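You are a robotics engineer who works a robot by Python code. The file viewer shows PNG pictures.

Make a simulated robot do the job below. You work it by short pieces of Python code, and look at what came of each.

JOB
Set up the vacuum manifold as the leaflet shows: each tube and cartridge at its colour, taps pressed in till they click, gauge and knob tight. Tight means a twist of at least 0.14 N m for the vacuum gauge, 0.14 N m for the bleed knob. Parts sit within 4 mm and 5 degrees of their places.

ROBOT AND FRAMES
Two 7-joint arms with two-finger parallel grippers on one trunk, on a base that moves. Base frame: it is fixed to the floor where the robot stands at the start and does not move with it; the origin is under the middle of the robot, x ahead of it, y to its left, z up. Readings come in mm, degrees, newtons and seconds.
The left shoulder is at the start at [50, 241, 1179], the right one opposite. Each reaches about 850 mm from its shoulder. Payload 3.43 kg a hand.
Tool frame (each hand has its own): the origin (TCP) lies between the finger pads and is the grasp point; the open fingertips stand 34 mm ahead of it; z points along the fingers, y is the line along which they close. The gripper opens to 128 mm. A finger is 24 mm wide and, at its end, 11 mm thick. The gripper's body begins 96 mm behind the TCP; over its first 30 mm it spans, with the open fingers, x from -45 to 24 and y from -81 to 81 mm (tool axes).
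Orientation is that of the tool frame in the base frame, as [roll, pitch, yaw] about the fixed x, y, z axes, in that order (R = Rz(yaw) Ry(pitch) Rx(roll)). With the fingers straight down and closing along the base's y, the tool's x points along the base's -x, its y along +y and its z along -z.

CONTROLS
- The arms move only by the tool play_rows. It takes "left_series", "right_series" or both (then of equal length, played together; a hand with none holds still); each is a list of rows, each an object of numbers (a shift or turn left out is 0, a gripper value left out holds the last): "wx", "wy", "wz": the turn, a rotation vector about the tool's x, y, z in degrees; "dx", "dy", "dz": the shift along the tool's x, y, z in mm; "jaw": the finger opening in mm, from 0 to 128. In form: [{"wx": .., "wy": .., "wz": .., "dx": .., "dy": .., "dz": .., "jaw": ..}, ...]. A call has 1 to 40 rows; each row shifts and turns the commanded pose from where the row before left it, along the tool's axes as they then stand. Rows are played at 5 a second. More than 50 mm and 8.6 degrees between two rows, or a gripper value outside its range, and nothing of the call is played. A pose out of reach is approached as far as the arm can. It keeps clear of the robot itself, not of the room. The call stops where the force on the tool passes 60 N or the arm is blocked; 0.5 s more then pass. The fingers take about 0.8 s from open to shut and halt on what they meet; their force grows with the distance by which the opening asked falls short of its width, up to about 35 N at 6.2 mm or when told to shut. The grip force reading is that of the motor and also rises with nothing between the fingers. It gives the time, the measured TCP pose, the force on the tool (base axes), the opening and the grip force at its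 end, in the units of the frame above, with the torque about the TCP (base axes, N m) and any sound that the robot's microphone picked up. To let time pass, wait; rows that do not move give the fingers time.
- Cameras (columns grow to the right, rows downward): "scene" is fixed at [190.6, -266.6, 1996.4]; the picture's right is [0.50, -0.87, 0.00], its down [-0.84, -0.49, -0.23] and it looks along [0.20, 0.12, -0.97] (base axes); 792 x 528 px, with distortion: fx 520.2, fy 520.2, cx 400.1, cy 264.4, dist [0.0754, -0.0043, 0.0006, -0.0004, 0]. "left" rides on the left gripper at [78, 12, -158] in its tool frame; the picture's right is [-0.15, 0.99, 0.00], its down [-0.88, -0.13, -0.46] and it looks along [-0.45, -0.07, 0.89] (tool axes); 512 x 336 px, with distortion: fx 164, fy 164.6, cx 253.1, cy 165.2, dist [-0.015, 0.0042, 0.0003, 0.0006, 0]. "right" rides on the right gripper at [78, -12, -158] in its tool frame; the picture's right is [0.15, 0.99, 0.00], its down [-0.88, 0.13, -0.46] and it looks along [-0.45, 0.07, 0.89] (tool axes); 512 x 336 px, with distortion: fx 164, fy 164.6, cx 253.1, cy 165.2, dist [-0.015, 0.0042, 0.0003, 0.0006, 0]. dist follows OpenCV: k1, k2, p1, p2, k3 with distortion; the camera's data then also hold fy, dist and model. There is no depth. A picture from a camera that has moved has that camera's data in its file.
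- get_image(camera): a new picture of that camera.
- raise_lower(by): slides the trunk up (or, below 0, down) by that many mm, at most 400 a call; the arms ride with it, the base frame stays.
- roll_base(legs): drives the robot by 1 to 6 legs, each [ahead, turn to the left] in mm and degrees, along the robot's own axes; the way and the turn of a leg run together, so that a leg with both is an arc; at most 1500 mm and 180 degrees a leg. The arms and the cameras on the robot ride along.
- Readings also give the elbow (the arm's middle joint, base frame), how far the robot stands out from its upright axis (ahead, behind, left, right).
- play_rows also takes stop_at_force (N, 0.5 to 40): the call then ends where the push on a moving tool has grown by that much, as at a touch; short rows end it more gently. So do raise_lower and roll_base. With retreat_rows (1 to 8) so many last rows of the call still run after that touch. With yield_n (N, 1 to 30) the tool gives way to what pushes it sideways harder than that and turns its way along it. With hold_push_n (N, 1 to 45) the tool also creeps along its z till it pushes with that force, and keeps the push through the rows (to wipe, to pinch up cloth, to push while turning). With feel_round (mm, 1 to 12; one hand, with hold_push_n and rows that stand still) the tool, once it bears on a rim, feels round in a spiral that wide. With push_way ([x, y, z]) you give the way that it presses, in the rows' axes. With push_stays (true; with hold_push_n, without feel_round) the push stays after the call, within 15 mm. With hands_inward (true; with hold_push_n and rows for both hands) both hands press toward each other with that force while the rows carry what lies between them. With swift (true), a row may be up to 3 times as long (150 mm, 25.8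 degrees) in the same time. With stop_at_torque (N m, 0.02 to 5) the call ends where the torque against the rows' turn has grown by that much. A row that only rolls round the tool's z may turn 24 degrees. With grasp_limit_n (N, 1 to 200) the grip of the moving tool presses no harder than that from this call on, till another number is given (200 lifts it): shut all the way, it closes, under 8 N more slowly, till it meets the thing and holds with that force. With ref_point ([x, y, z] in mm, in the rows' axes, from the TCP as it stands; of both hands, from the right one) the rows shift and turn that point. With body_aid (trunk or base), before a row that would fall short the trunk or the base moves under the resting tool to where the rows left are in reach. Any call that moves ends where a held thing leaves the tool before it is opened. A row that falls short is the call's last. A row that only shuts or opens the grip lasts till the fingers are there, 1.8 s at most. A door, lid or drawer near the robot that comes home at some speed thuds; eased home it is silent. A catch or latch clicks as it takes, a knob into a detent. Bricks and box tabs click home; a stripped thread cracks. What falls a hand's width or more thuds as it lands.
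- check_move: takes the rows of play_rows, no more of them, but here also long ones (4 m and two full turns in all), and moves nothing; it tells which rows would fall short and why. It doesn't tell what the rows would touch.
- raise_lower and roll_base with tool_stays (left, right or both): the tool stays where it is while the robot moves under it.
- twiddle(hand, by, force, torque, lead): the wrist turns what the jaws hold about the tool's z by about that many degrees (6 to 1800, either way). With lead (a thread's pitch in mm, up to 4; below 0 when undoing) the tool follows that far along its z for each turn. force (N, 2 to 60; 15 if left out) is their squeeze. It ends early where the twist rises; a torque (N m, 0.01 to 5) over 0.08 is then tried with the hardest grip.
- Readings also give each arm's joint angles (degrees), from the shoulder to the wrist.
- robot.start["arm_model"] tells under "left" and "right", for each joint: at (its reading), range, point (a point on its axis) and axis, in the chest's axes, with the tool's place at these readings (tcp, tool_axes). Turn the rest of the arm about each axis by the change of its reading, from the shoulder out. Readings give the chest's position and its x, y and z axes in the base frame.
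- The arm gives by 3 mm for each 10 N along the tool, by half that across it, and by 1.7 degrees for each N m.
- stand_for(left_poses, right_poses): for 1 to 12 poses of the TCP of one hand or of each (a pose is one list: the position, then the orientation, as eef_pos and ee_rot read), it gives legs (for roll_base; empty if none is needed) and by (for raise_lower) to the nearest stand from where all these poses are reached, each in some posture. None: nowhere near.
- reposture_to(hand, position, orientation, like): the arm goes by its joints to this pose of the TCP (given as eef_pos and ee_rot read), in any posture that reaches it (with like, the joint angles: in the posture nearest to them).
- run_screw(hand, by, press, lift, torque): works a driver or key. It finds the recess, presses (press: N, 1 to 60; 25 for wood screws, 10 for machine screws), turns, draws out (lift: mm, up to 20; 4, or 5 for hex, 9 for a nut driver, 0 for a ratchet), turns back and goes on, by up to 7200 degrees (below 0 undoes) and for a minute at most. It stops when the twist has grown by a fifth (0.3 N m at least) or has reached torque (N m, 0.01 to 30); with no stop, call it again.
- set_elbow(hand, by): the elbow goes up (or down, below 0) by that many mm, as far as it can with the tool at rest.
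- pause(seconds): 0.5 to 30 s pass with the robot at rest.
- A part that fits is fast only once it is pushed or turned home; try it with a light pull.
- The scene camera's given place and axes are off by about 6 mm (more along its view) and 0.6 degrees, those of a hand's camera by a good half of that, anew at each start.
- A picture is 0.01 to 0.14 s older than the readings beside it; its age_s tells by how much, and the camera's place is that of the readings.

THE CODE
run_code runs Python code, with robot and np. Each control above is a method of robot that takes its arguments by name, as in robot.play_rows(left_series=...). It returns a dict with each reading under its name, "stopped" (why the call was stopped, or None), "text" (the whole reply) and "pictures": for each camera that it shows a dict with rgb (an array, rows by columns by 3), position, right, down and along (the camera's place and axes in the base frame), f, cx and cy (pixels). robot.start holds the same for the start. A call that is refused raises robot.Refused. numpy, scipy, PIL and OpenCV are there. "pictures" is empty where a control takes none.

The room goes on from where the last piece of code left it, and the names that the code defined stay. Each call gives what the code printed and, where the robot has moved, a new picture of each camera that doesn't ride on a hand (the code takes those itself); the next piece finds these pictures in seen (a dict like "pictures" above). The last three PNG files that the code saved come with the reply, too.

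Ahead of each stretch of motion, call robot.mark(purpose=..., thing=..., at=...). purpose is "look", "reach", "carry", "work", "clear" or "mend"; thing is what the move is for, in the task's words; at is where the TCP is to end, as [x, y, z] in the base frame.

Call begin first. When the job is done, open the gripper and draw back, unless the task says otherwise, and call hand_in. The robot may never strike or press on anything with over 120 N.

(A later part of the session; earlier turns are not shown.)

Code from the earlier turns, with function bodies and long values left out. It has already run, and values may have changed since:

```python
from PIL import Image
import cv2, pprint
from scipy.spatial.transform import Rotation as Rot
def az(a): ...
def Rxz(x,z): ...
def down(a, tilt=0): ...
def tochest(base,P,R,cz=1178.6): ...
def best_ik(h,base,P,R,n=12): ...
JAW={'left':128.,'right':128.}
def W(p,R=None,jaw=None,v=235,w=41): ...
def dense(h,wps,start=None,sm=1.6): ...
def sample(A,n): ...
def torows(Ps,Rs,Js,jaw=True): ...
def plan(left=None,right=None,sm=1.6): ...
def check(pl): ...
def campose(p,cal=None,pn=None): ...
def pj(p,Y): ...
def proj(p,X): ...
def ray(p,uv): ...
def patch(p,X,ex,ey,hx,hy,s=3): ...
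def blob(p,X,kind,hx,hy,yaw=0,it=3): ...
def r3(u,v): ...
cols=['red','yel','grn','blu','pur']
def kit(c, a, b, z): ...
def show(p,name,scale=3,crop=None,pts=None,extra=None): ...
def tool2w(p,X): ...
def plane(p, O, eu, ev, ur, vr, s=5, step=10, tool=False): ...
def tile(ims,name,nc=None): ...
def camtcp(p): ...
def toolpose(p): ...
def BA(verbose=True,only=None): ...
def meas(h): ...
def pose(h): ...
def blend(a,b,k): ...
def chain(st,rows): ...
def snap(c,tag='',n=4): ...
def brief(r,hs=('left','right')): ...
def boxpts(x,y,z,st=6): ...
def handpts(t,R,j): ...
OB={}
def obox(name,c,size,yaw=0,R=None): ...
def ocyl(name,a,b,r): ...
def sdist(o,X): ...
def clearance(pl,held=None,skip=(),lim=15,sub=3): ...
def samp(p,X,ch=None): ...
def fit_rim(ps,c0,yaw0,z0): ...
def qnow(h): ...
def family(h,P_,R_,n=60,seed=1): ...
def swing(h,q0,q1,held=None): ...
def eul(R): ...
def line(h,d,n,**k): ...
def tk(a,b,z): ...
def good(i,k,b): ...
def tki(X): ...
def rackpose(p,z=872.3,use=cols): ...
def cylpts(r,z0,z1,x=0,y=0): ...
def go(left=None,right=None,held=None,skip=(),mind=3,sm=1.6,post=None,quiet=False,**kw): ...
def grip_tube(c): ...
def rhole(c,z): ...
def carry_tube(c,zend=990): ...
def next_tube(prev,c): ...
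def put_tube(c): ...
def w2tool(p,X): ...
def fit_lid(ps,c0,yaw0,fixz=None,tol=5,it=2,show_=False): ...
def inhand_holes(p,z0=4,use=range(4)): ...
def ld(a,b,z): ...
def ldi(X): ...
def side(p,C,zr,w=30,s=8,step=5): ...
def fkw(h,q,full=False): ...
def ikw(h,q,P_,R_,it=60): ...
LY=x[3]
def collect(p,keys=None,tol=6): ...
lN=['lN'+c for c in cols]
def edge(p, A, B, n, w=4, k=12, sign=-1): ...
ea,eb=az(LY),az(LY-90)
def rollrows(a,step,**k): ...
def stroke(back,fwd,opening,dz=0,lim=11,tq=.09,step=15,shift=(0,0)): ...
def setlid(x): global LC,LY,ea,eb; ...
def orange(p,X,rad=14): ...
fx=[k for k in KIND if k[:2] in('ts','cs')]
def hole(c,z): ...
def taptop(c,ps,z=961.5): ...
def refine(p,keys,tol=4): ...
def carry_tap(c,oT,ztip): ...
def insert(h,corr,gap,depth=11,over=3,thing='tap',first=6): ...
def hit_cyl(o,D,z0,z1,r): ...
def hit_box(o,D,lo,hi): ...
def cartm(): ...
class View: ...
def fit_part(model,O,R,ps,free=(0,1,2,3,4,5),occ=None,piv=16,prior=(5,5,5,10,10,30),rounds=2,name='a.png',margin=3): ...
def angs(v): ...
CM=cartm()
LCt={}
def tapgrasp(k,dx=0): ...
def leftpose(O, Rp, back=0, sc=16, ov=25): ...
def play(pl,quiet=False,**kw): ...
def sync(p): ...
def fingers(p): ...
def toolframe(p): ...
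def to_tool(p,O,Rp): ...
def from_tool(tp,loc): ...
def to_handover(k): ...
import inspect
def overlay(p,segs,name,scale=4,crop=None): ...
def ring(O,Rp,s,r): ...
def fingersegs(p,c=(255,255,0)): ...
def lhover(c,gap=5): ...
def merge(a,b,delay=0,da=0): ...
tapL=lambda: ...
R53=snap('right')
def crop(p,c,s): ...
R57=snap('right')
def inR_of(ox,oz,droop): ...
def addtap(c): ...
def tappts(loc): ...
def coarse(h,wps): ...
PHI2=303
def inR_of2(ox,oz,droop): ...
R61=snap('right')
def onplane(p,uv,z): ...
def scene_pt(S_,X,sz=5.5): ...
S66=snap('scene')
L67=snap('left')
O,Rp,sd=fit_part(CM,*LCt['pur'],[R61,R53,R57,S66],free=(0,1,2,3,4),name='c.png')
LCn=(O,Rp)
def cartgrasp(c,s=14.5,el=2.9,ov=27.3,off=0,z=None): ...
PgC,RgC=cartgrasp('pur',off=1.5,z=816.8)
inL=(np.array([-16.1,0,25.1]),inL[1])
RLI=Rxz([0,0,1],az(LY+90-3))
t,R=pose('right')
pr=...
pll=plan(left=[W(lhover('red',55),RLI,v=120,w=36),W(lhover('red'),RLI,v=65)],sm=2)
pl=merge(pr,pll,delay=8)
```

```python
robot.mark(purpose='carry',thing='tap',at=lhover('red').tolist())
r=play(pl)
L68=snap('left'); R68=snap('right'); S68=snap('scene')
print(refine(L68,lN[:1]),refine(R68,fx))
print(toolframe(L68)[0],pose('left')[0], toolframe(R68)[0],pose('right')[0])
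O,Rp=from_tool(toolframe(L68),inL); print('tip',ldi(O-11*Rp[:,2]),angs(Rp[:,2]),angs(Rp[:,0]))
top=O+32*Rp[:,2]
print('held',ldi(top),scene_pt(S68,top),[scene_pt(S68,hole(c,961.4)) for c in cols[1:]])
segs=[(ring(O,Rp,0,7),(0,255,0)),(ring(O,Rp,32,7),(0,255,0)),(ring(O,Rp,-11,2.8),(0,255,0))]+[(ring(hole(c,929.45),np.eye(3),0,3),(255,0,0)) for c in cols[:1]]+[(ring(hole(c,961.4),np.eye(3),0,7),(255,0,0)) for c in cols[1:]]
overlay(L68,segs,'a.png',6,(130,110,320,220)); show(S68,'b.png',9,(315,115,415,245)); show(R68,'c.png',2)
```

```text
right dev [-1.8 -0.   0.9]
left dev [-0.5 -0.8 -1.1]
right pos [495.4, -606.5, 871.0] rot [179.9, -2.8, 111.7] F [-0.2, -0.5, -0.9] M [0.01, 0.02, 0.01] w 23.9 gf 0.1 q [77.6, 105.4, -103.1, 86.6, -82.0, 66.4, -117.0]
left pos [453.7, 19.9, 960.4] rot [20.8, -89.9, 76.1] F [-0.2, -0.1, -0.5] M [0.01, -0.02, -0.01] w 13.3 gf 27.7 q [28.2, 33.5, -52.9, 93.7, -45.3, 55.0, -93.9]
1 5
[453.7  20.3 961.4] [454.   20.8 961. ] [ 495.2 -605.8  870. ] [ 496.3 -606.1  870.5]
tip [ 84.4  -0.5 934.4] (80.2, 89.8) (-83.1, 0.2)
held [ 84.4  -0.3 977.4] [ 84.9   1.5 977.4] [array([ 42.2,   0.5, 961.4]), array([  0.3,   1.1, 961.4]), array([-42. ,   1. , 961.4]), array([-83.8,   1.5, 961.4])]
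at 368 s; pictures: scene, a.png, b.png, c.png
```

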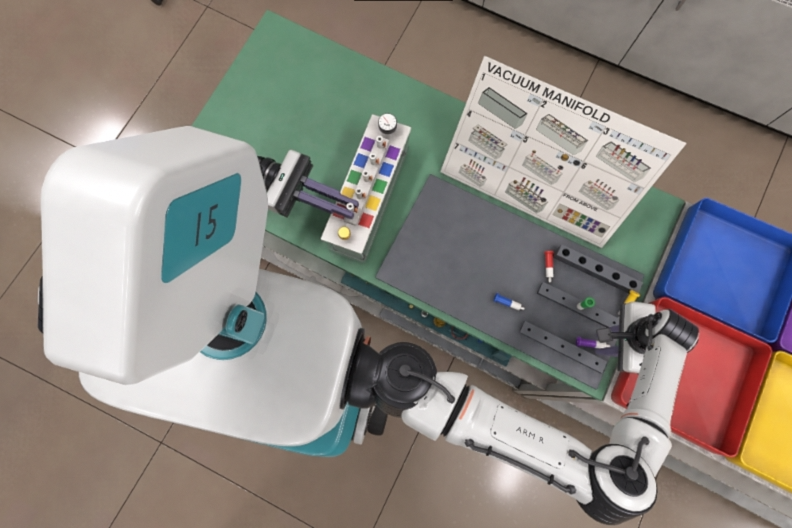

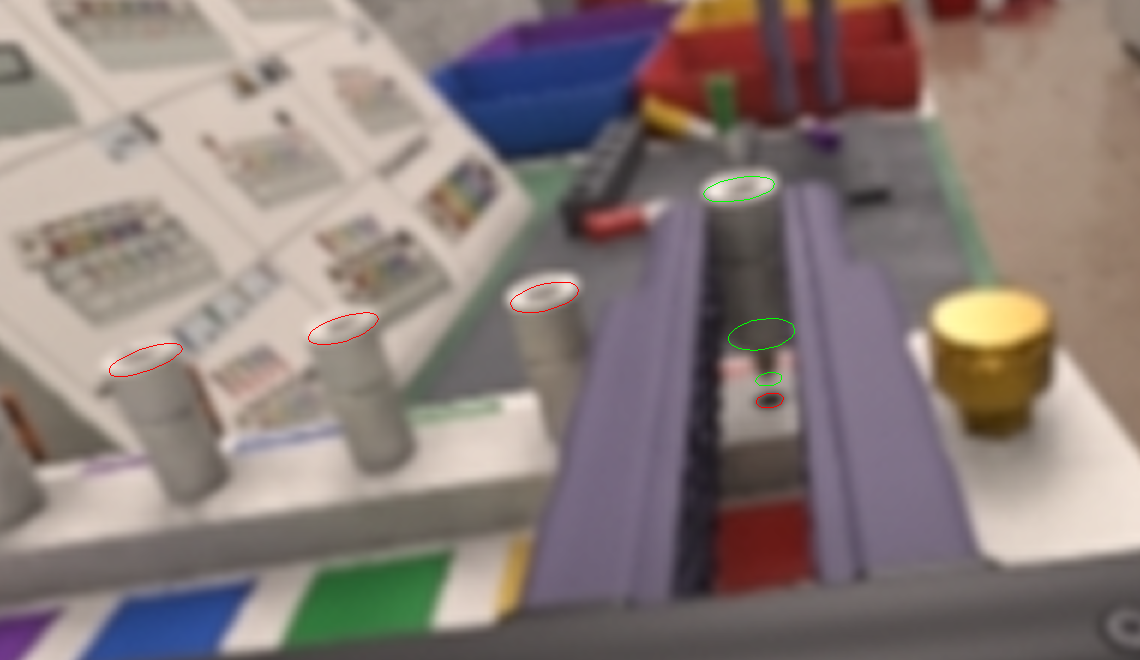

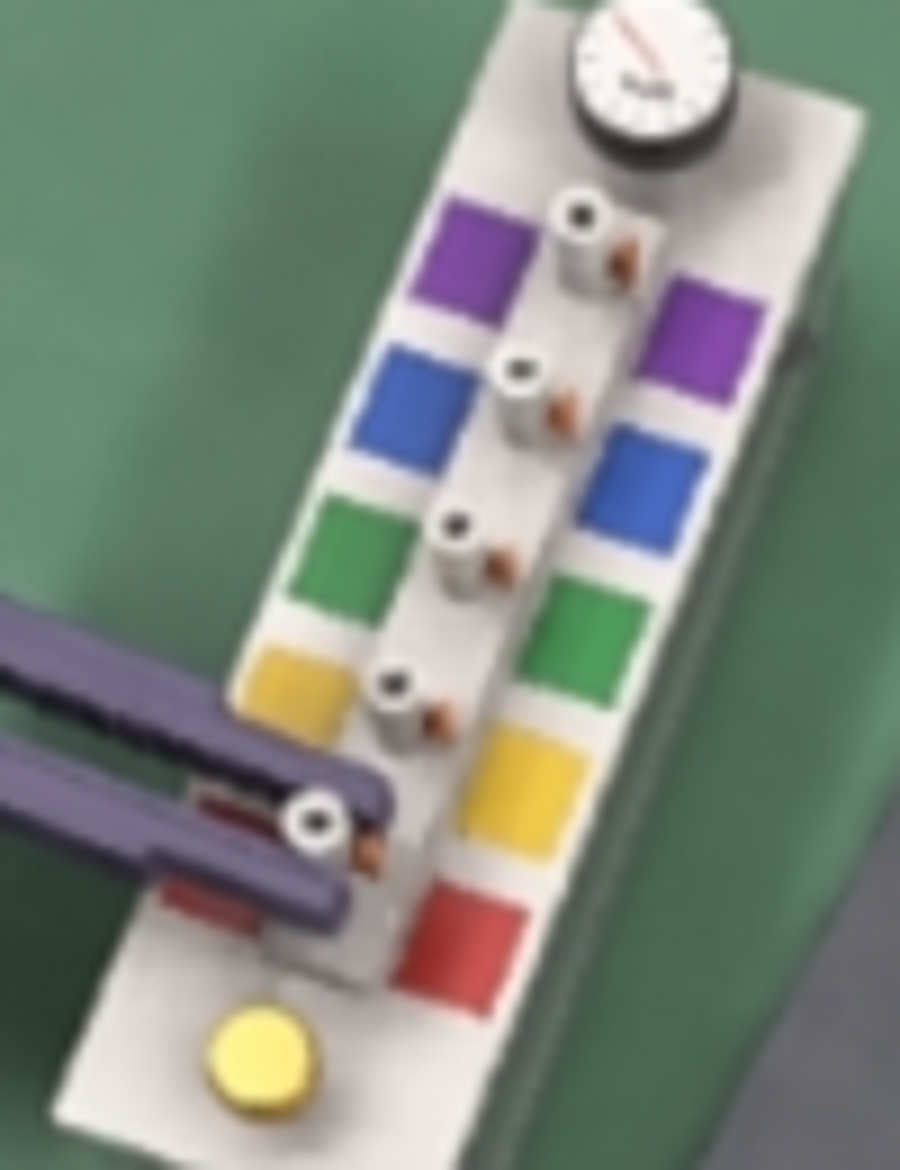

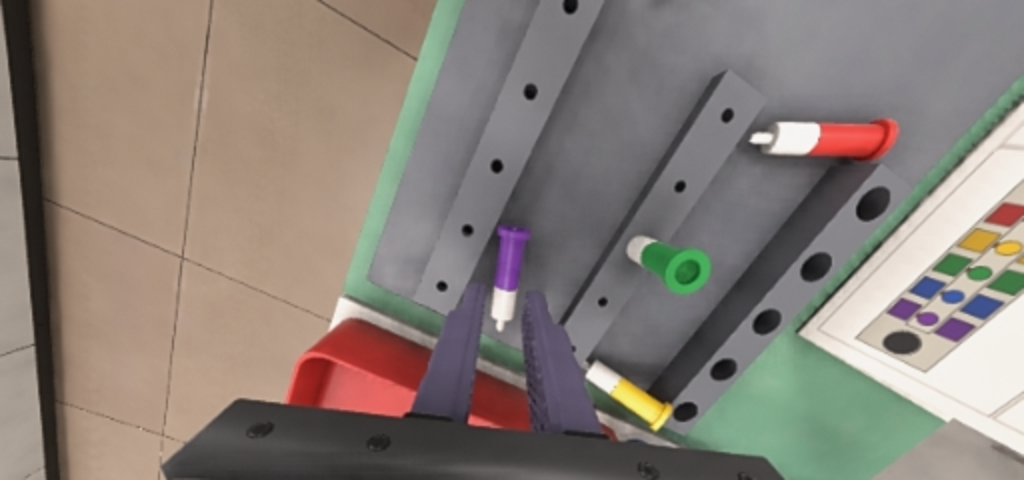

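```python
sync(L68)
robot.mark(purpose='carry',thing='tap',at=(pose('left')[0]-[0,0,11]).tolist())
r=insert('left',ea*-.5+eb*-.2,5,over=4.2)
L69=snap('left')
O,Rp=from_tool(toolframe(L69),inL); print('bottom',ldi(O),angs(Rp[:,2]),angs(Rp[:,0]),pose('left')[0])
segs=[(ring(O,Rp,32,7),(0,255,0))]+[(ring(hole(c,961.4),np.eye(3),0,7),(255,0,0)) for c in cols]
overlay(L69,segs,'a.png',6,(130,110,320,220))
```

```text
left dev [-0.1  0.4 -0.6]
left pos [454.1, 20.5, 949.8] rot [12.4, -89.6, 84.4] F [-0.3, -0.5, 0.0] M [0.03, 0.01, -0.01] w 13.3 gf 27.5 q [27.6, 32.6, -52.9, 91.8, -45.3, 55.9, -95.6]
left dev [-1.   0.8  4.1]
left pos [453.2, 21.1, 945.2] rot [-2.4, -89.4, 99.1] F [-1.7, 0.4, 7.9] M [-0.08, -0.01, -0.02] w 13.3 gf 27.1 q [27.2, 32.0, -52.7, 90.4, -45.1, 56.8, -96.8]
  > left_mean force: [-1.33, -0.15, 8.13]
  > right_mean force: [0.14, -0.24, -0.19]
  > heard: snap
bottom [ 83.9   0.2 928.9] (96.7, 89.4) (-83.3, 0.6) [454.2  20.3 941.1]
at 370 s; pictures: scene, a.png
```

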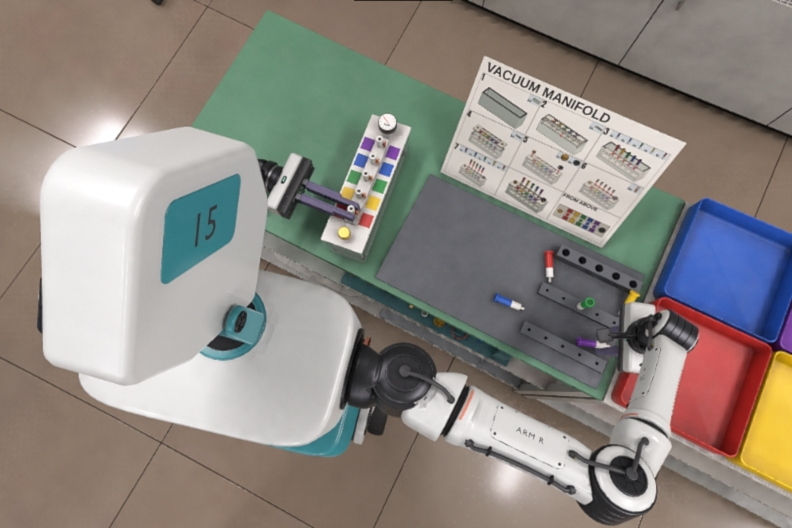

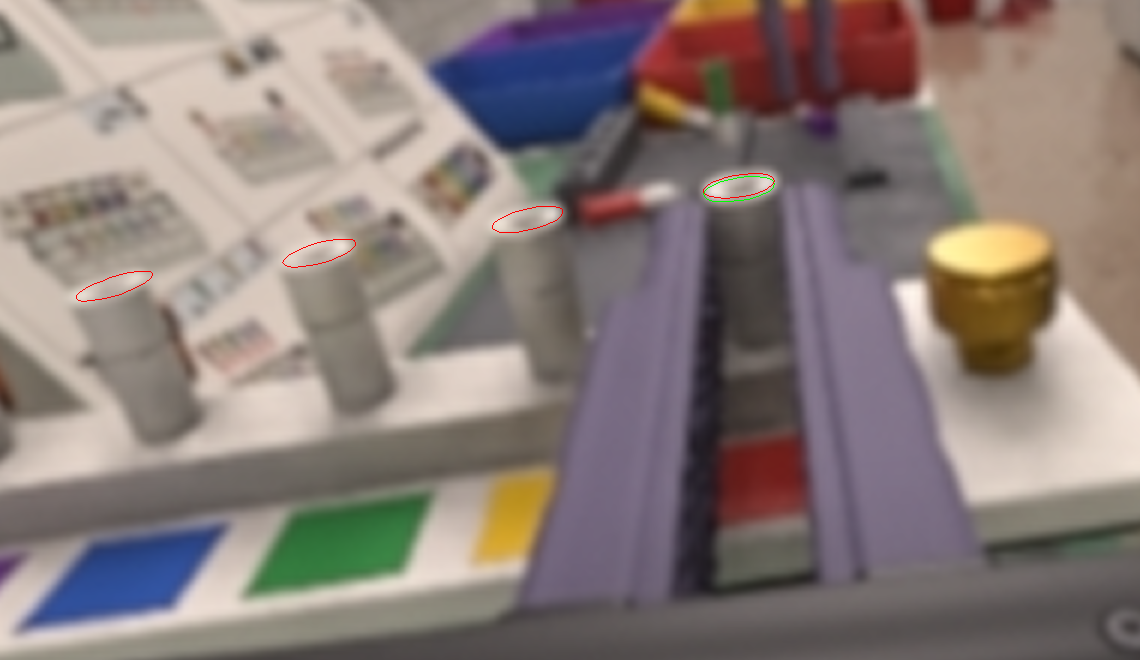

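```python
r=play({'left_series':line('left',[0,0,6.2],2)+[{},{}]})
L70=snap('left')
g=lambda p,c:cv2.cvtColor(p['rgb'][c[1]:c[3],c[0]:c[2]],cv2.COLOR_RGB2GRAY).astype(np.float32)
Image.fromarray(np.concatenate([crop(p,(130,130,320,215),6) for p in (L69,L70)],0)).save('a.png')
R70=snap('right'); print(refine(R70,fx))
O,Rp,sd=fit_part(CM,*LCt['pur'],[R70,R61,R57],free=(0,1,2,3,4),name='c.png'); print('pur',O-11*Rp[:,2],O+62*Rp[:,2],angs(Rp[:,2]),sd); LCn=(O,Rp)
Image.fromarray(np.array(plane(R70,[495,-595,817],[0,-1,0],[1,0,0],(-55,55),(-45,40),9,5))).save('b.png')
```

```text
left dev [-0.6  0.6 -1.7]
left pos [453.6, 20.9, 945.6] rot [121.3, -89.7, -24.5] F [-0.3, -0.7, 0.0] M [0.17, 0.06, -0.01] w 13.3 gf 27.0 q [27.6, 32.4, -53.1, 91.2, -45.6, 56.1, -95.7]
  > left_mean force: [-0.66, -1.64, 0.07]
  > right_mean force: [-0.08, -0.08, -0.71]
5
pur [ 504.8 -629.2  814.3] [ 477.6 -561.8  821.2] (112.0, 5.4) [0.1 0.  0.  0.  0.1]
at 371 s; pictures: scene, a.png, c.png, b.png
```

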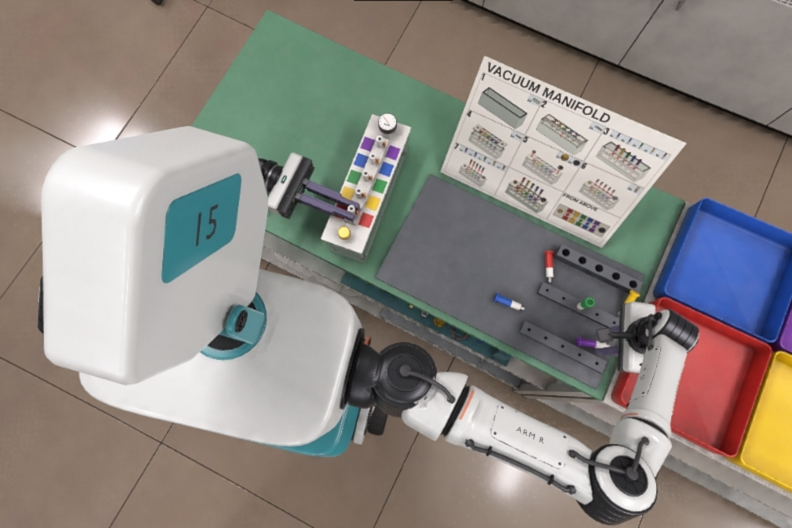

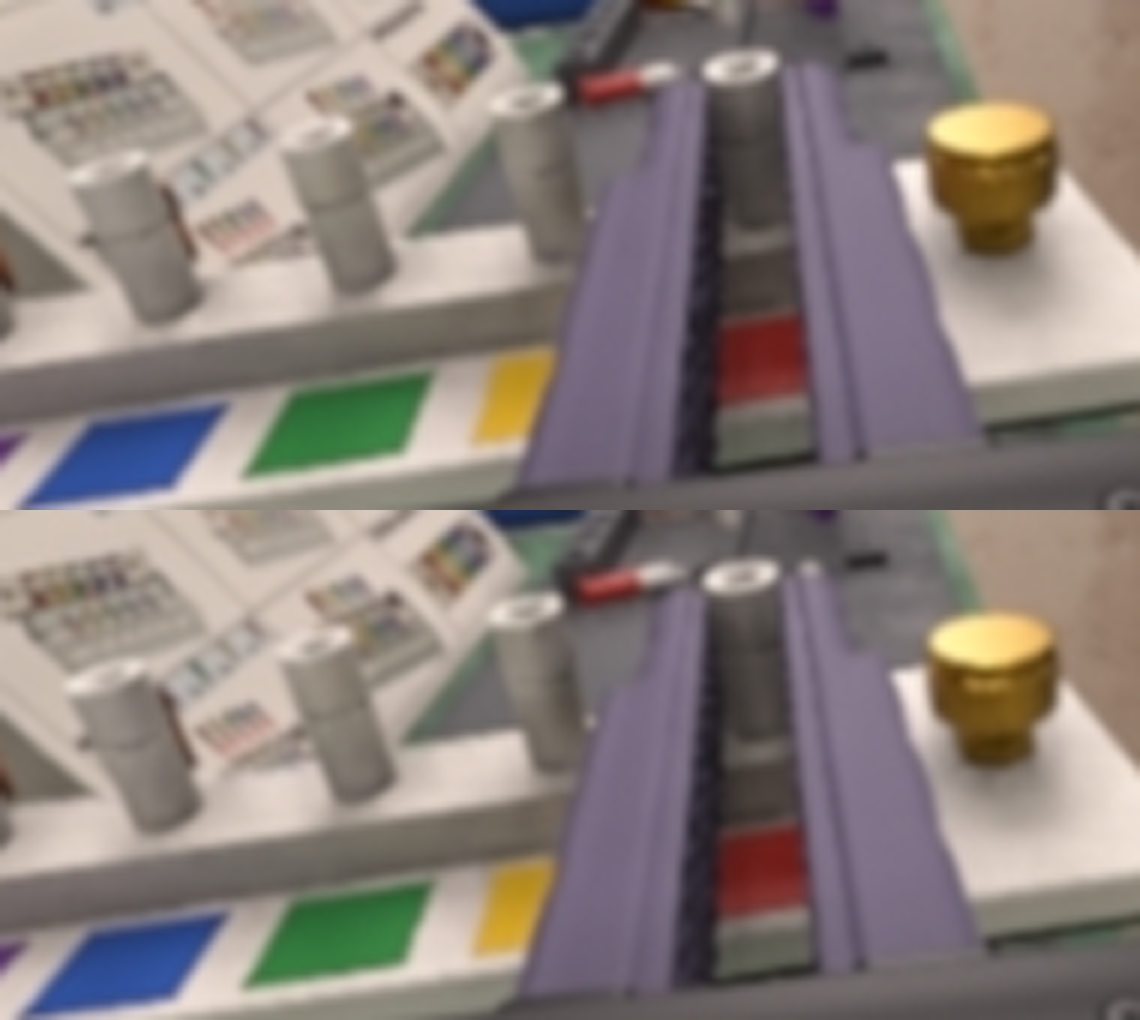

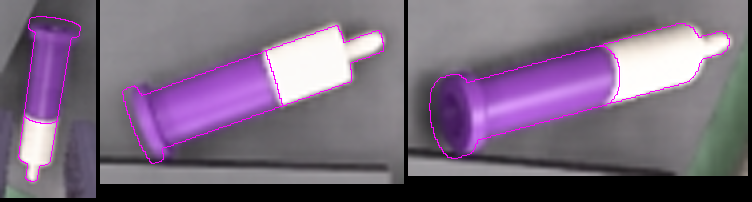

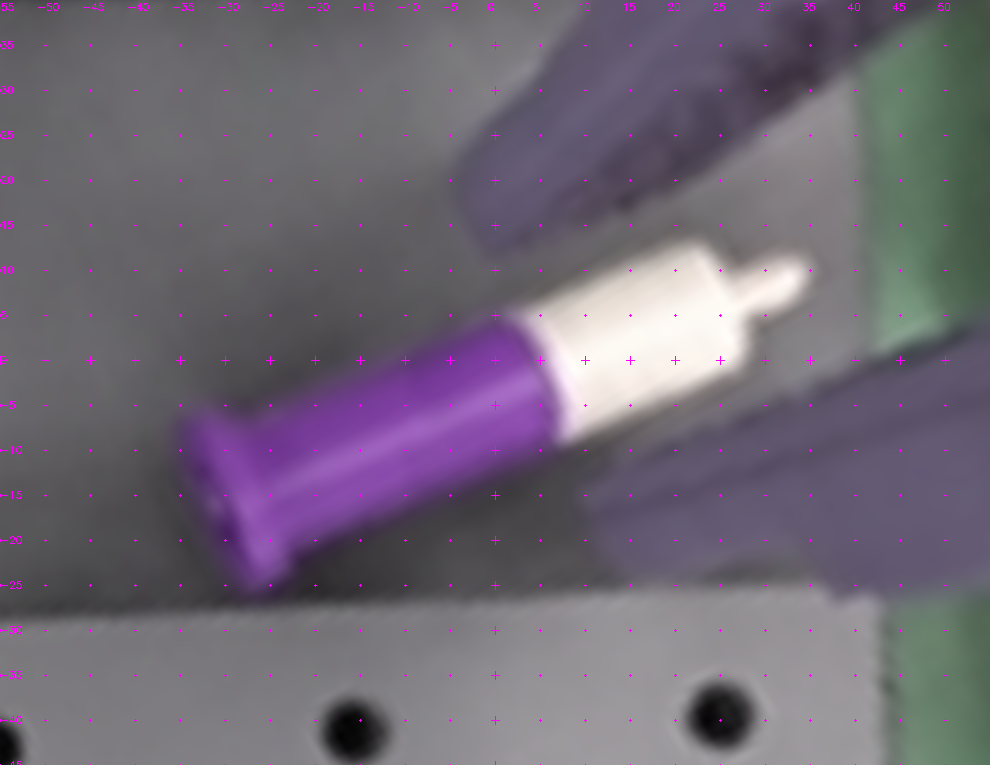

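```python
sync(R70); addtap('red'); LCt['pur']=LCn
PgC,RgC=cartgrasp('pur',off=2.2,z=816.8,s=14.5); print(PgC)
robot.mark(purpose='reach',thing='purple cartridge',at=PgC.tolist())
pr=plan(right=[W(PgC+[0,0,18],RgC,v=25),W(PgC,RgC,v=25)],sm=.8); print(len(pr['right_series']))
pll={'left_series':line('left',[0,0,-2.2],1)+[{},dict(jaw=26),{},{}]+[dict(dx=.8,dz=-4.9)]*2}
pl=merge(pr,pll); clearance(pl,skip=('cpur','Tred'))
r=play(pl,stop_at_force=7)
R71=snap('right'); refine(R71,fx); print(toolframe(R71)[0], to_tool(R71,*LCn)[0])
show(R71,'a.png',5,(190,90,340,220))
if not r['stopped']:
    r=play({'right_series':[dict(jaw=0)]},grasp_limit_n=25)
    R72=snap('right'); refine(R72,fx); show(R72,'b.png',5,(190,90,340,220))
```

```text
[ 497.9 -606.1  844.1]
7
clear: {('left', 'ridge'): (2.7, 3), ('right', 'ts'): (3.8, 5), ('left', 'knob'): (10.4, 6), ('left', 'Tyel'): (10.7, 3), ('right', 'mat'): (1.0, 7), ('right', 'table'): (9.5, 7)}
right dev [ 0.2 -0.1  1.3]
left dev [-1.5  1.   0.4]
right pos [498.1, -606.2, 845.4] rot [179.8, -2.9, 111.7] F [0.4, 0.1, 1.1] M [-0.01, -0.02, 0.01] w 22.8 gf 0.0 q [76.1, 102.5, -106.7, 84.0, -80.2, 61.5, -117.7]
left pos [451.7, 31.2, 946.1] rot [88.3, -90.0, 8.7] F [-0.1, 0.0, -0.4] M [0.02, -0.01, 0.01] w 26.3 gf 0.1 q [27.1, 33.7, -52.2, 91.4, -44.8, 57.3, -96.2]
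[ 498.4 -605.4  844.6] [-15.   -2.9  28.5]
right dev [-0.2 -0.1  1.1]
right pos [498.0, -606.1, 845.7] rot [179.8, -2.9, 111.8] F [-0.1, -0.3, 0.0] M [0.02, 0.01, 0.02] w 14.6 gf 20.0 q [76.0, 102.5, -106.6, 84.1, -80.2, 61.6, -117.7]
  > left_mean force: [0.06, 0.16, 0.02]
  > right_mean force: [0.04, 0.12, 0.15]
at 374 s; pictures: scene, a.png, b.png
```

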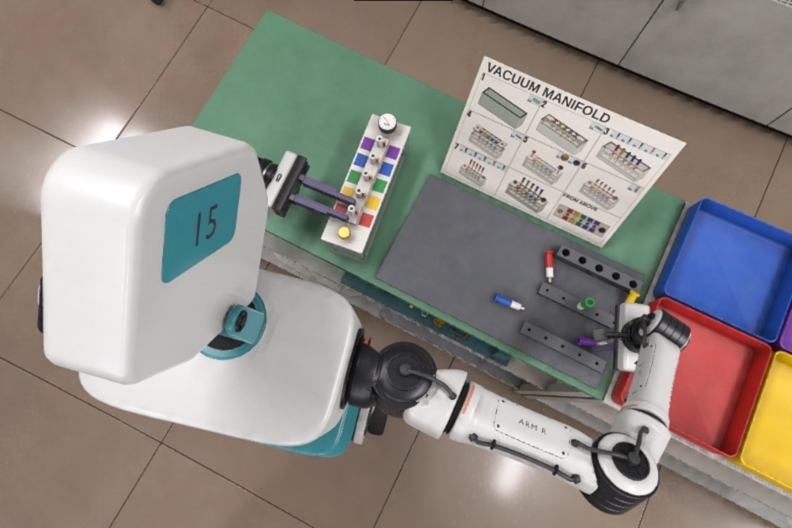

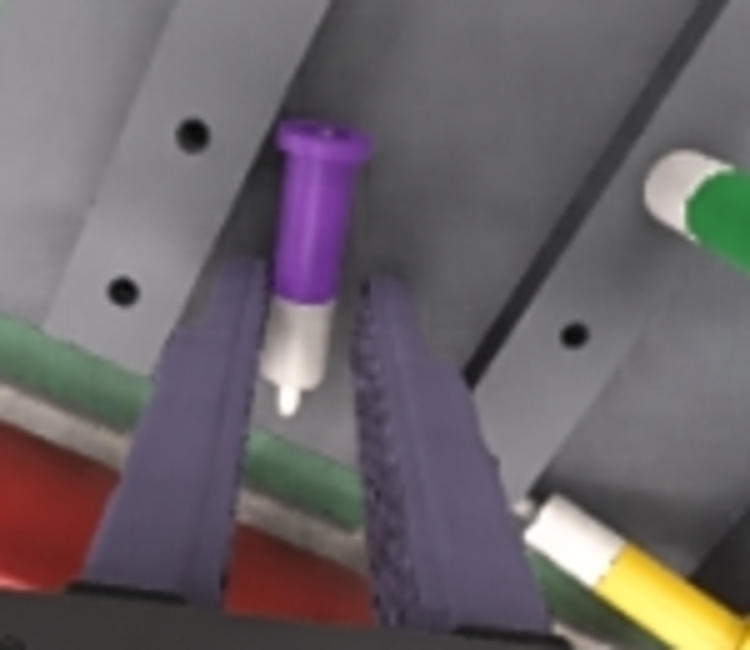

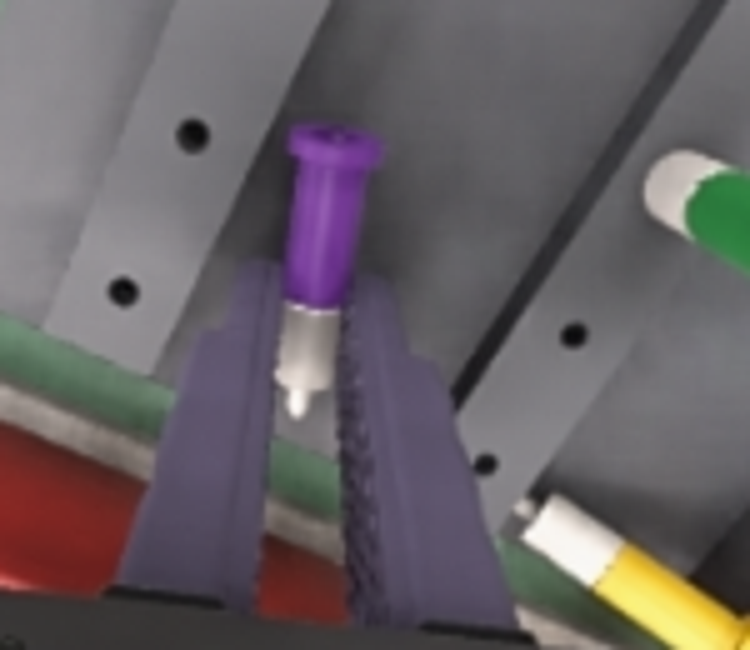

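```python
CM=[('cyl',0,21,7.5,0),('cyl',-11,0,2.8,0),('cyl',21,58,7.5,2),('cyl',58,61,10.5,2)]
RIN=np.array([[0,0,1],[0,-1,0],[1,0,0.]])
inC=(np.array([-15,0,28.]),RIN)
def cartpts(loc): return np.array([loc[0]+s*loc[1][:,2]+r_*(np.cos(a)*loc[1][:,0]+np.sin(a)*loc[1][:,1]) for s,r_ in((-11,2),(-5,2.8),(0,7.5),(12,7.5),(24,7.5),(36,7.5),(48,7.5),(58,10.5),(61,10.5)) for a in np.arange(8)*np.pi/4])
def chover(c,Rr,gap=5): return hole(c,961.4+11+gap)-Rr@inC[0]
def slerp(A,B,s): return Rot.from_rotvec(Rot.from_matrix(B@A.T).as_rotvec()*s).as_matrix()@A
sync(R72); OB.pop('cpur',None); OB.pop('fpur',None)
RP=Rxz([0,0,1],az(88))
t,R=pose('right')
pr=plan(right=[W(t+[1,0,32],R,v=80),W([520,-480,1000],slerp(R,RP,.22),v=215),W([590,-190,1055],slerp(R,RP,.75),v=215),W(chover('pur',RP,42),RP,v=190),W(chover('pur',RP),RP,v=70)],sm=2)
tl_,Rl_=pose('left'); LPARK=tl_-Rl_[:,2]*100+[0,0,35]
pll=plan(left=[W(tl_-Rl_[:,2]*30+[0,0,6],Rl_,v=90),W(LPARK,Rl_,v=120)],sm=2)
pl=merge(pr,pll); o=clearance(pl,held={'right':cartpts(inC)}); c=check(pl)
```

```text
clear: {('left', 'ridge'): (4.8, 1), ('left', 'knob'): (10.3, 1), ('left', 'Tyel'): (11.2, 1), ('left', 'Tred'): (5.9, 1), ('right', 'table'): (9.9, 1), ('right', 'mat'): (1.4, 1), ('right', 'ts'): (4.3, 1), ('right', 'Tpur'): (4.9, 23)}
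check: 23 rows; every row is in reach
at 374 s; pictures: scene
```

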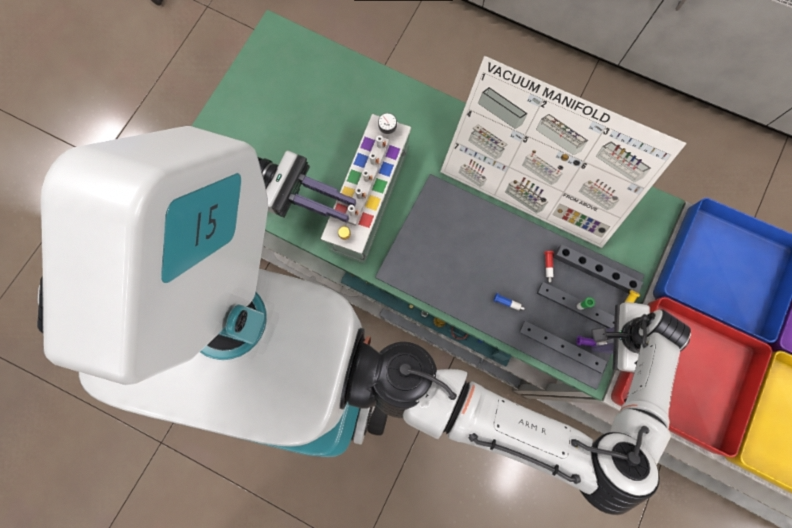

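```python
robot.mark(purpose='carry',thing='purple cartridge',at=chover('pur',RP).tolist())
r=play(pl); print(r['right_elbow'])
L73=snap('left'); R73=snap('right'); S73=snap('scene')
print(toolframe(R73)[0],pose('right')[0])
O,Rp=from_tool(toolframe(R73),inC); print('tip',ldi(O-11*Rp[:,2]),angs(Rp[:,2]))
print([scene_pt(S73,hole(c,961.4)) for c in cols[:4]])
def cartsegs(O,Rp): return [(ring(O,Rp,0,7.5),(0,255,0)),(ring(O,Rp,61,10.5),(0,255,0)),(ring(O,Rp,-11,2),(0,255,0))]
tops=lambda:[(ring(hole(c,961.4),np.eye(3),0,7),(255,0,0)) for c in cols]
overlay(R73,cartsegs(O,Rp)+tops(),'a.png',6,(140,95,330,215)); overlay(L73,cartsegs(O,Rp)+tops(),'b.png',8,(150,90,290,190)); overlay(S73,cartsegs(O,Rp)+tops(),'c.png',9,(325,105,425,225))
```

```text
right dev [ 1.5 -0.9 -1.3]
left dev [0.3 0.7 1. ]
right pos [623.2, -5.1, 991.1] rot [-101.4, -89.7, 9.7] F [0.2, 1.5, -0.1] M [-0.02, -0.02, -0.01] w 14.6 gf 20.2 q [59.0, 53.5, -87.5, 87.0, 11.0, 41.0, -126.2]
left pos [440.9, 130.5, 981.7] rot [88.2, -89.7, 8.7] F [-0.2, -0.8, 0.0] M [0.0, 0.01, -0.05] w 26.3 gf 0.1 q [27.2, 45.1, -44.5, 92.4, -37.3, 67.8, -95.4]
[435.6, -447.0, 1116.4]
[623.1  -4.6 991.5] [622.6  -4.4 991.9]
tip [-85.   -0.6 965.5] (-2.9, 89.7)
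[array([ 83.7,   0.5, 961.4]), array([ 41.2,   0.9, 961.4]), array([ -0.1,   1.2, 961.4]), array([-42.6,   1.5, 961.4])]
at 379 s; pictures: scene, a.png, b.png, c.png
```

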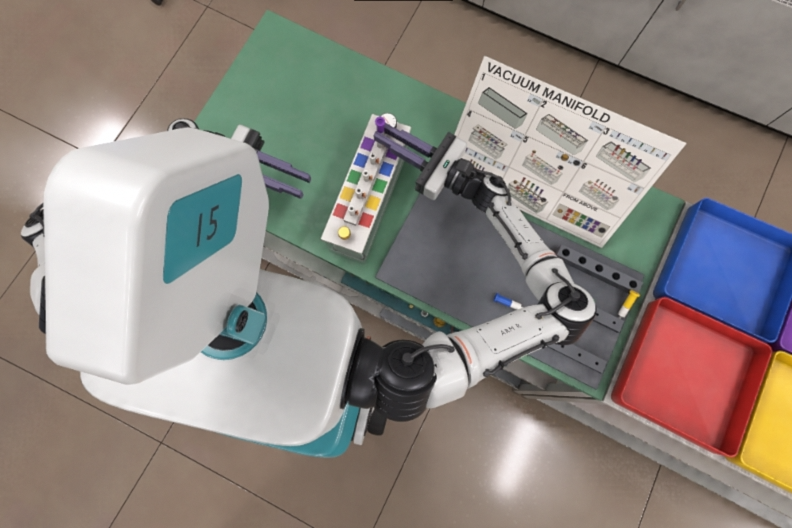

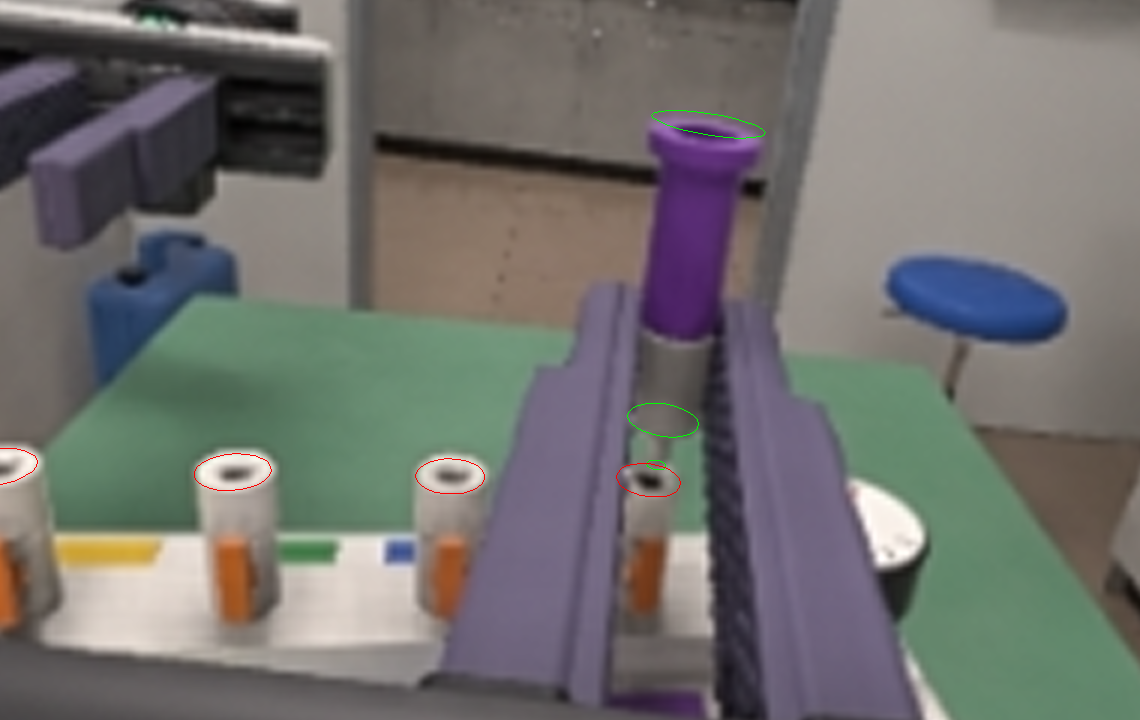

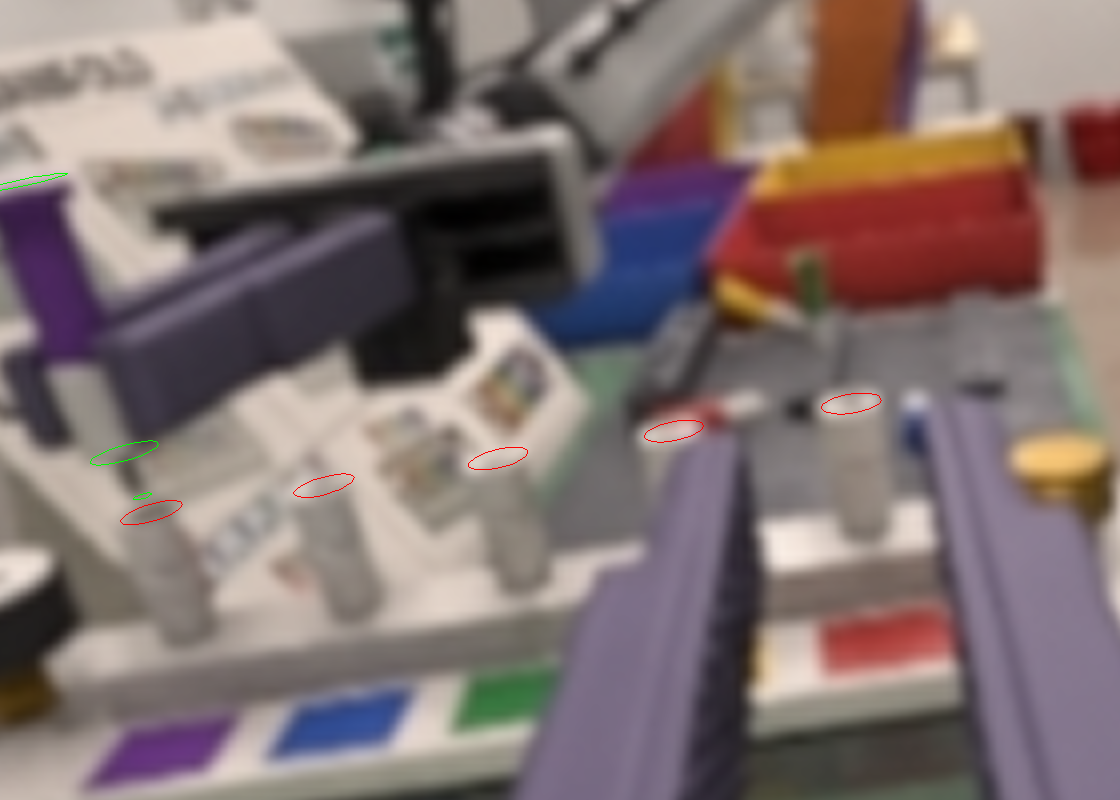

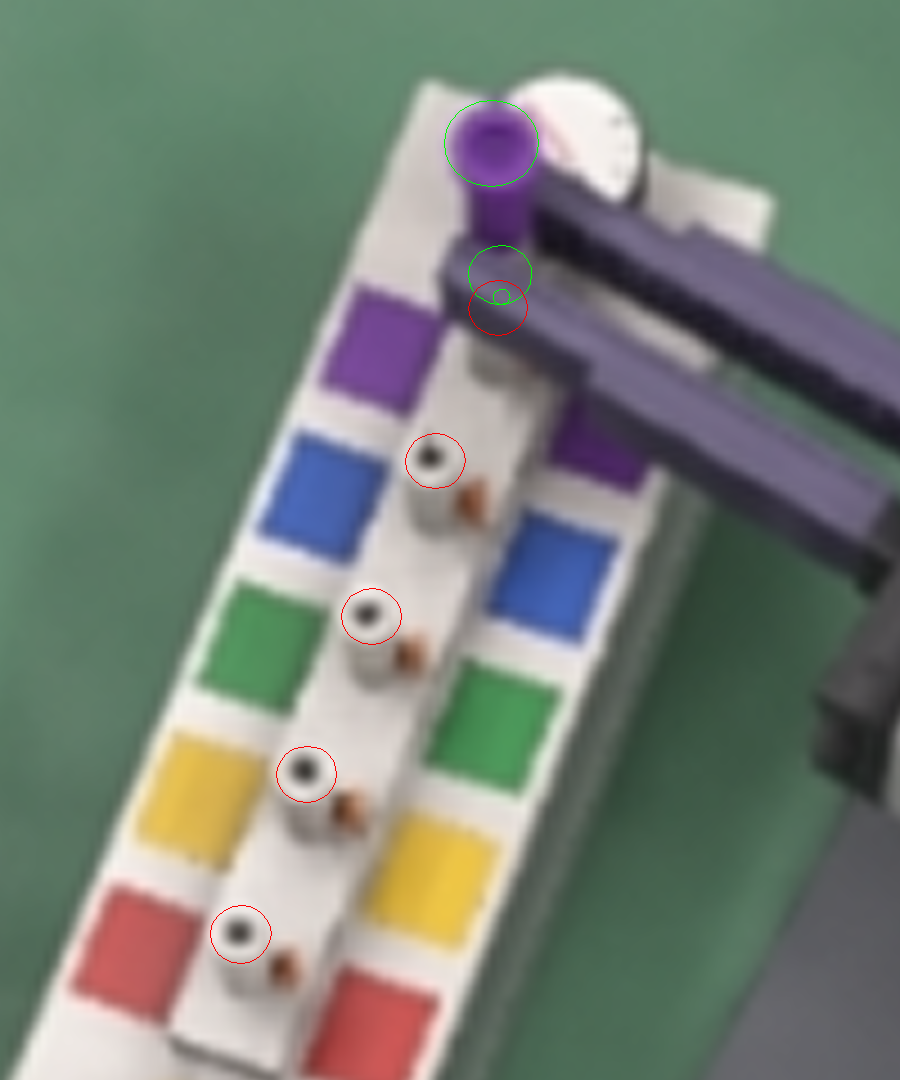

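```python
sync(R73)
robot.mark(purpose='carry',thing='purple cartridge',at=(pose('right')[0]-[0,0,10]).tolist())
r=insert('right',ea*.9+eb*1.3,4.2,over=3,thing='purple cartridge')
L74=snap('left'); R74=snap('right'); S74=snap('scene')
O,Rp=from_tool(toolframe(R74),inC); print('bottom',ldi(O),angs(Rp[:,2]),pose('right')[0])
overlay(R74,cartsegs(O,Rp)[1:2]+tops()[:4],'a.png',6,(140,95,330,215)); overlay(L74,tops()[:4],'b.png',8,(130,90,270,190))
```

```text
right dev [-1.  -0.2  2.4]
right pos [621.0, -3.7, 983.7] rot [-99.5, -89.7, 7.7] F [-0.6, 0.7, 0.0] M [0.02, -0.02, 0.0] w 14.6 gf 19.7 q [57.7, 52.6, -87.2, 85.8, 11.0, 41.6, -127.2]
right dev [-0.2  0.5  4.8]
right pos [621.5, -3.1, 978.8] rot [-30.5, -89.6, -61.4] F [0.4, -0.8, 5.4] M [0.07, -0.01, -0.01] w 14.6 gf 20.0 q [56.8, 51.9, -86.8, 84.6, 11.1, 42.4, -128.0]
  > left_mean force: [-0.1, 0.1, -0.03]
  > right_mean force: [0.0, -0.35, 4.49]
bottom [-84.2   1.3 963. ] (-68.9, 89.6) [621.7  -3.6 974. ]
at 382 s; pictures: scene, a.png, b.png
```

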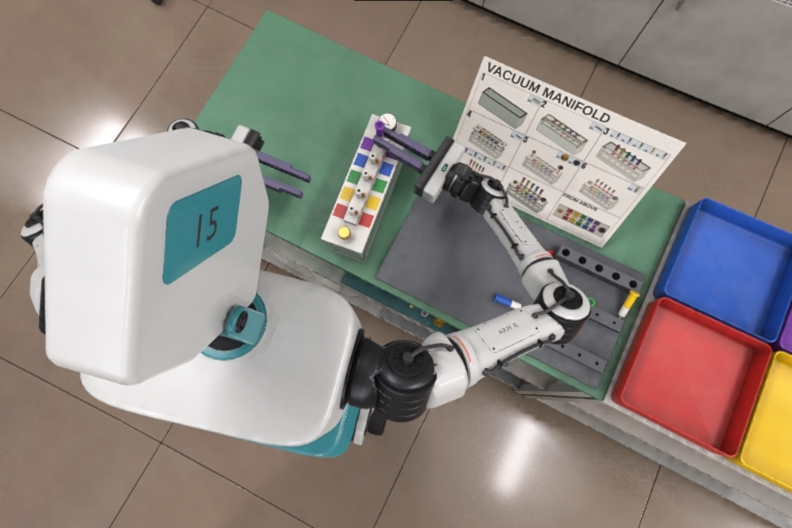

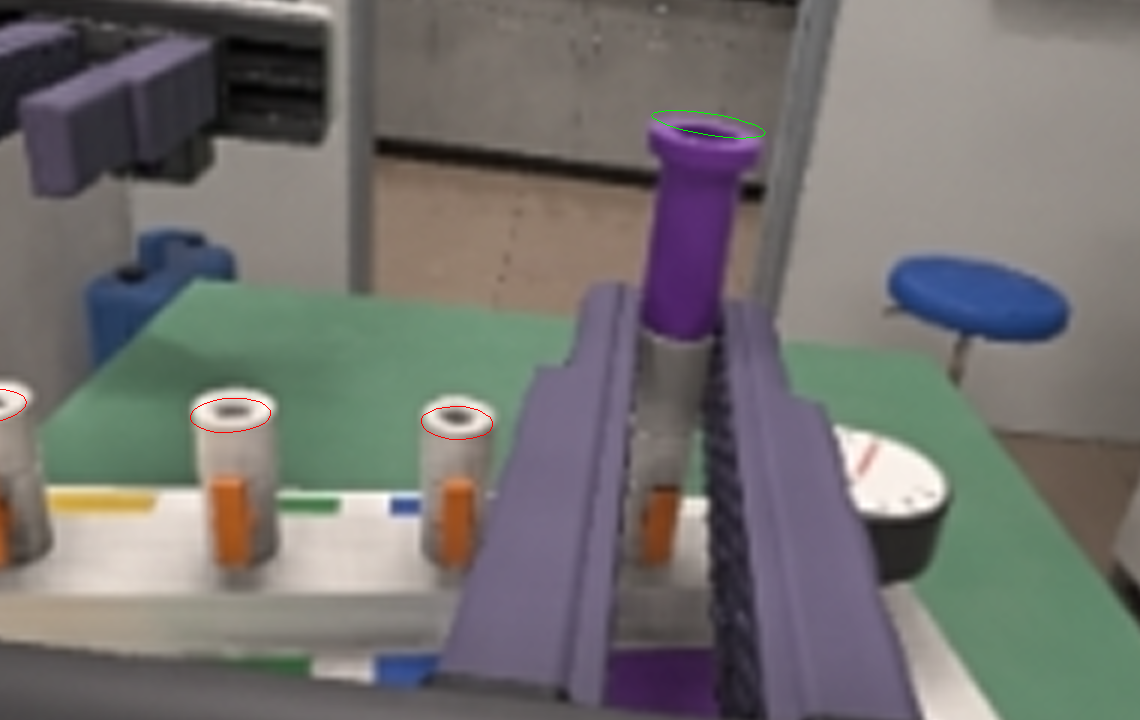

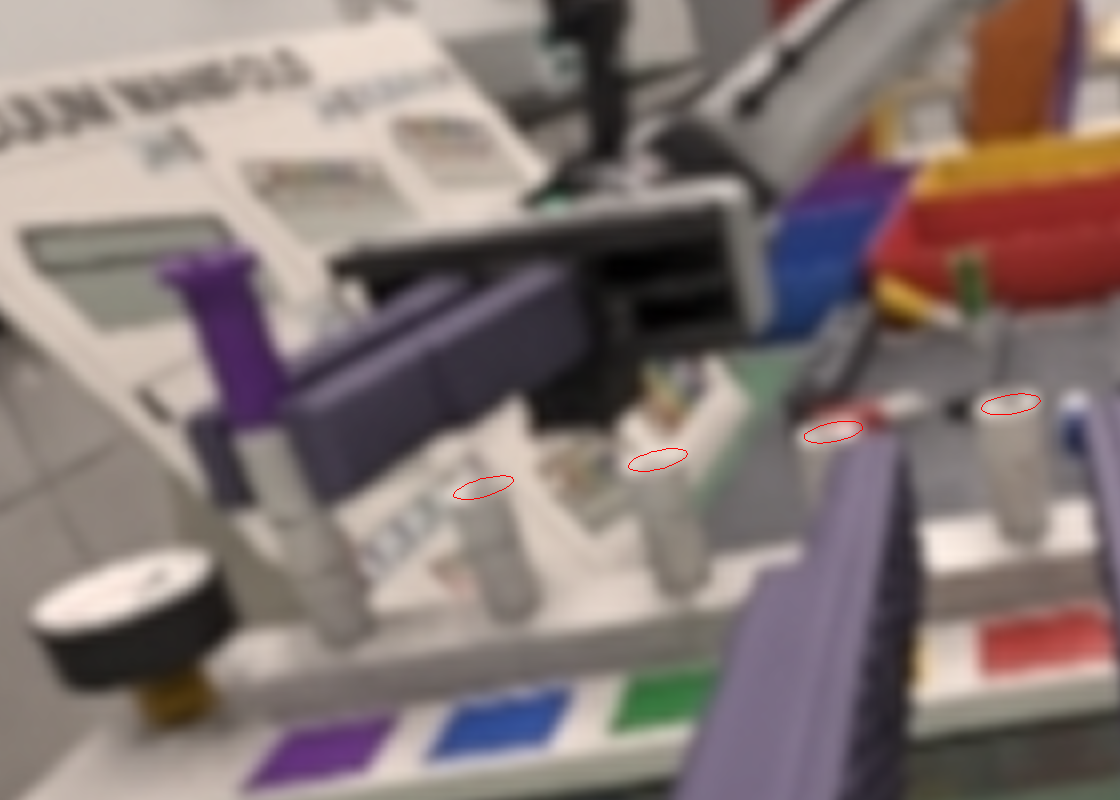

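```python
robot.mark(purpose='work',thing='purple cartridge',at=(pose('right')[0]).tolist())
r=play({'right_series':line('right',[0,0,-3.5],2)+[{},{}]})
R75=snap('right'); L75=snap('left')
def sock(p,c): 
    b=blob(p,hole(c,961.4),'dark',5.5,5.5,LY); return None if b is None else b['uv'].round(2)
print([[sock(p,c) for c in('grn','blu')] for p in(R73,R74,R75)])
Image.fromarray(np.concatenate([crop(p,(190,105,310,200),6) for p in (R74,R75)],1)).save('a.png')
```

```text
!! deviates right [-0.3  0.4  8.1]
right dev [-0.3  0.4  8.1]
right pos [621.4, -3.2, 978.6] rot [-4.1, -89.3, -87.9] F [1.3, -0.2, 8.8] M [0.21, 0.0, -0.03] w 14.6 gf 20.1 q [56.4, 51.8, -86.4, 84.5, 11.3, 42.7, -128.5]
  > left_mean force: [0.13, 0.06, -0.32]
  > right_mean force: [1.26, -0.44, 8.38]
[[array([178.8, 173.5]), array([214.8, 174. ])], [array([178.2, 163. ]), array([215.6, 164. ])], [array([178.2, 162.9]), array([215.6, 163.9])]]
at 383 s; pictures: scene, a.png
```

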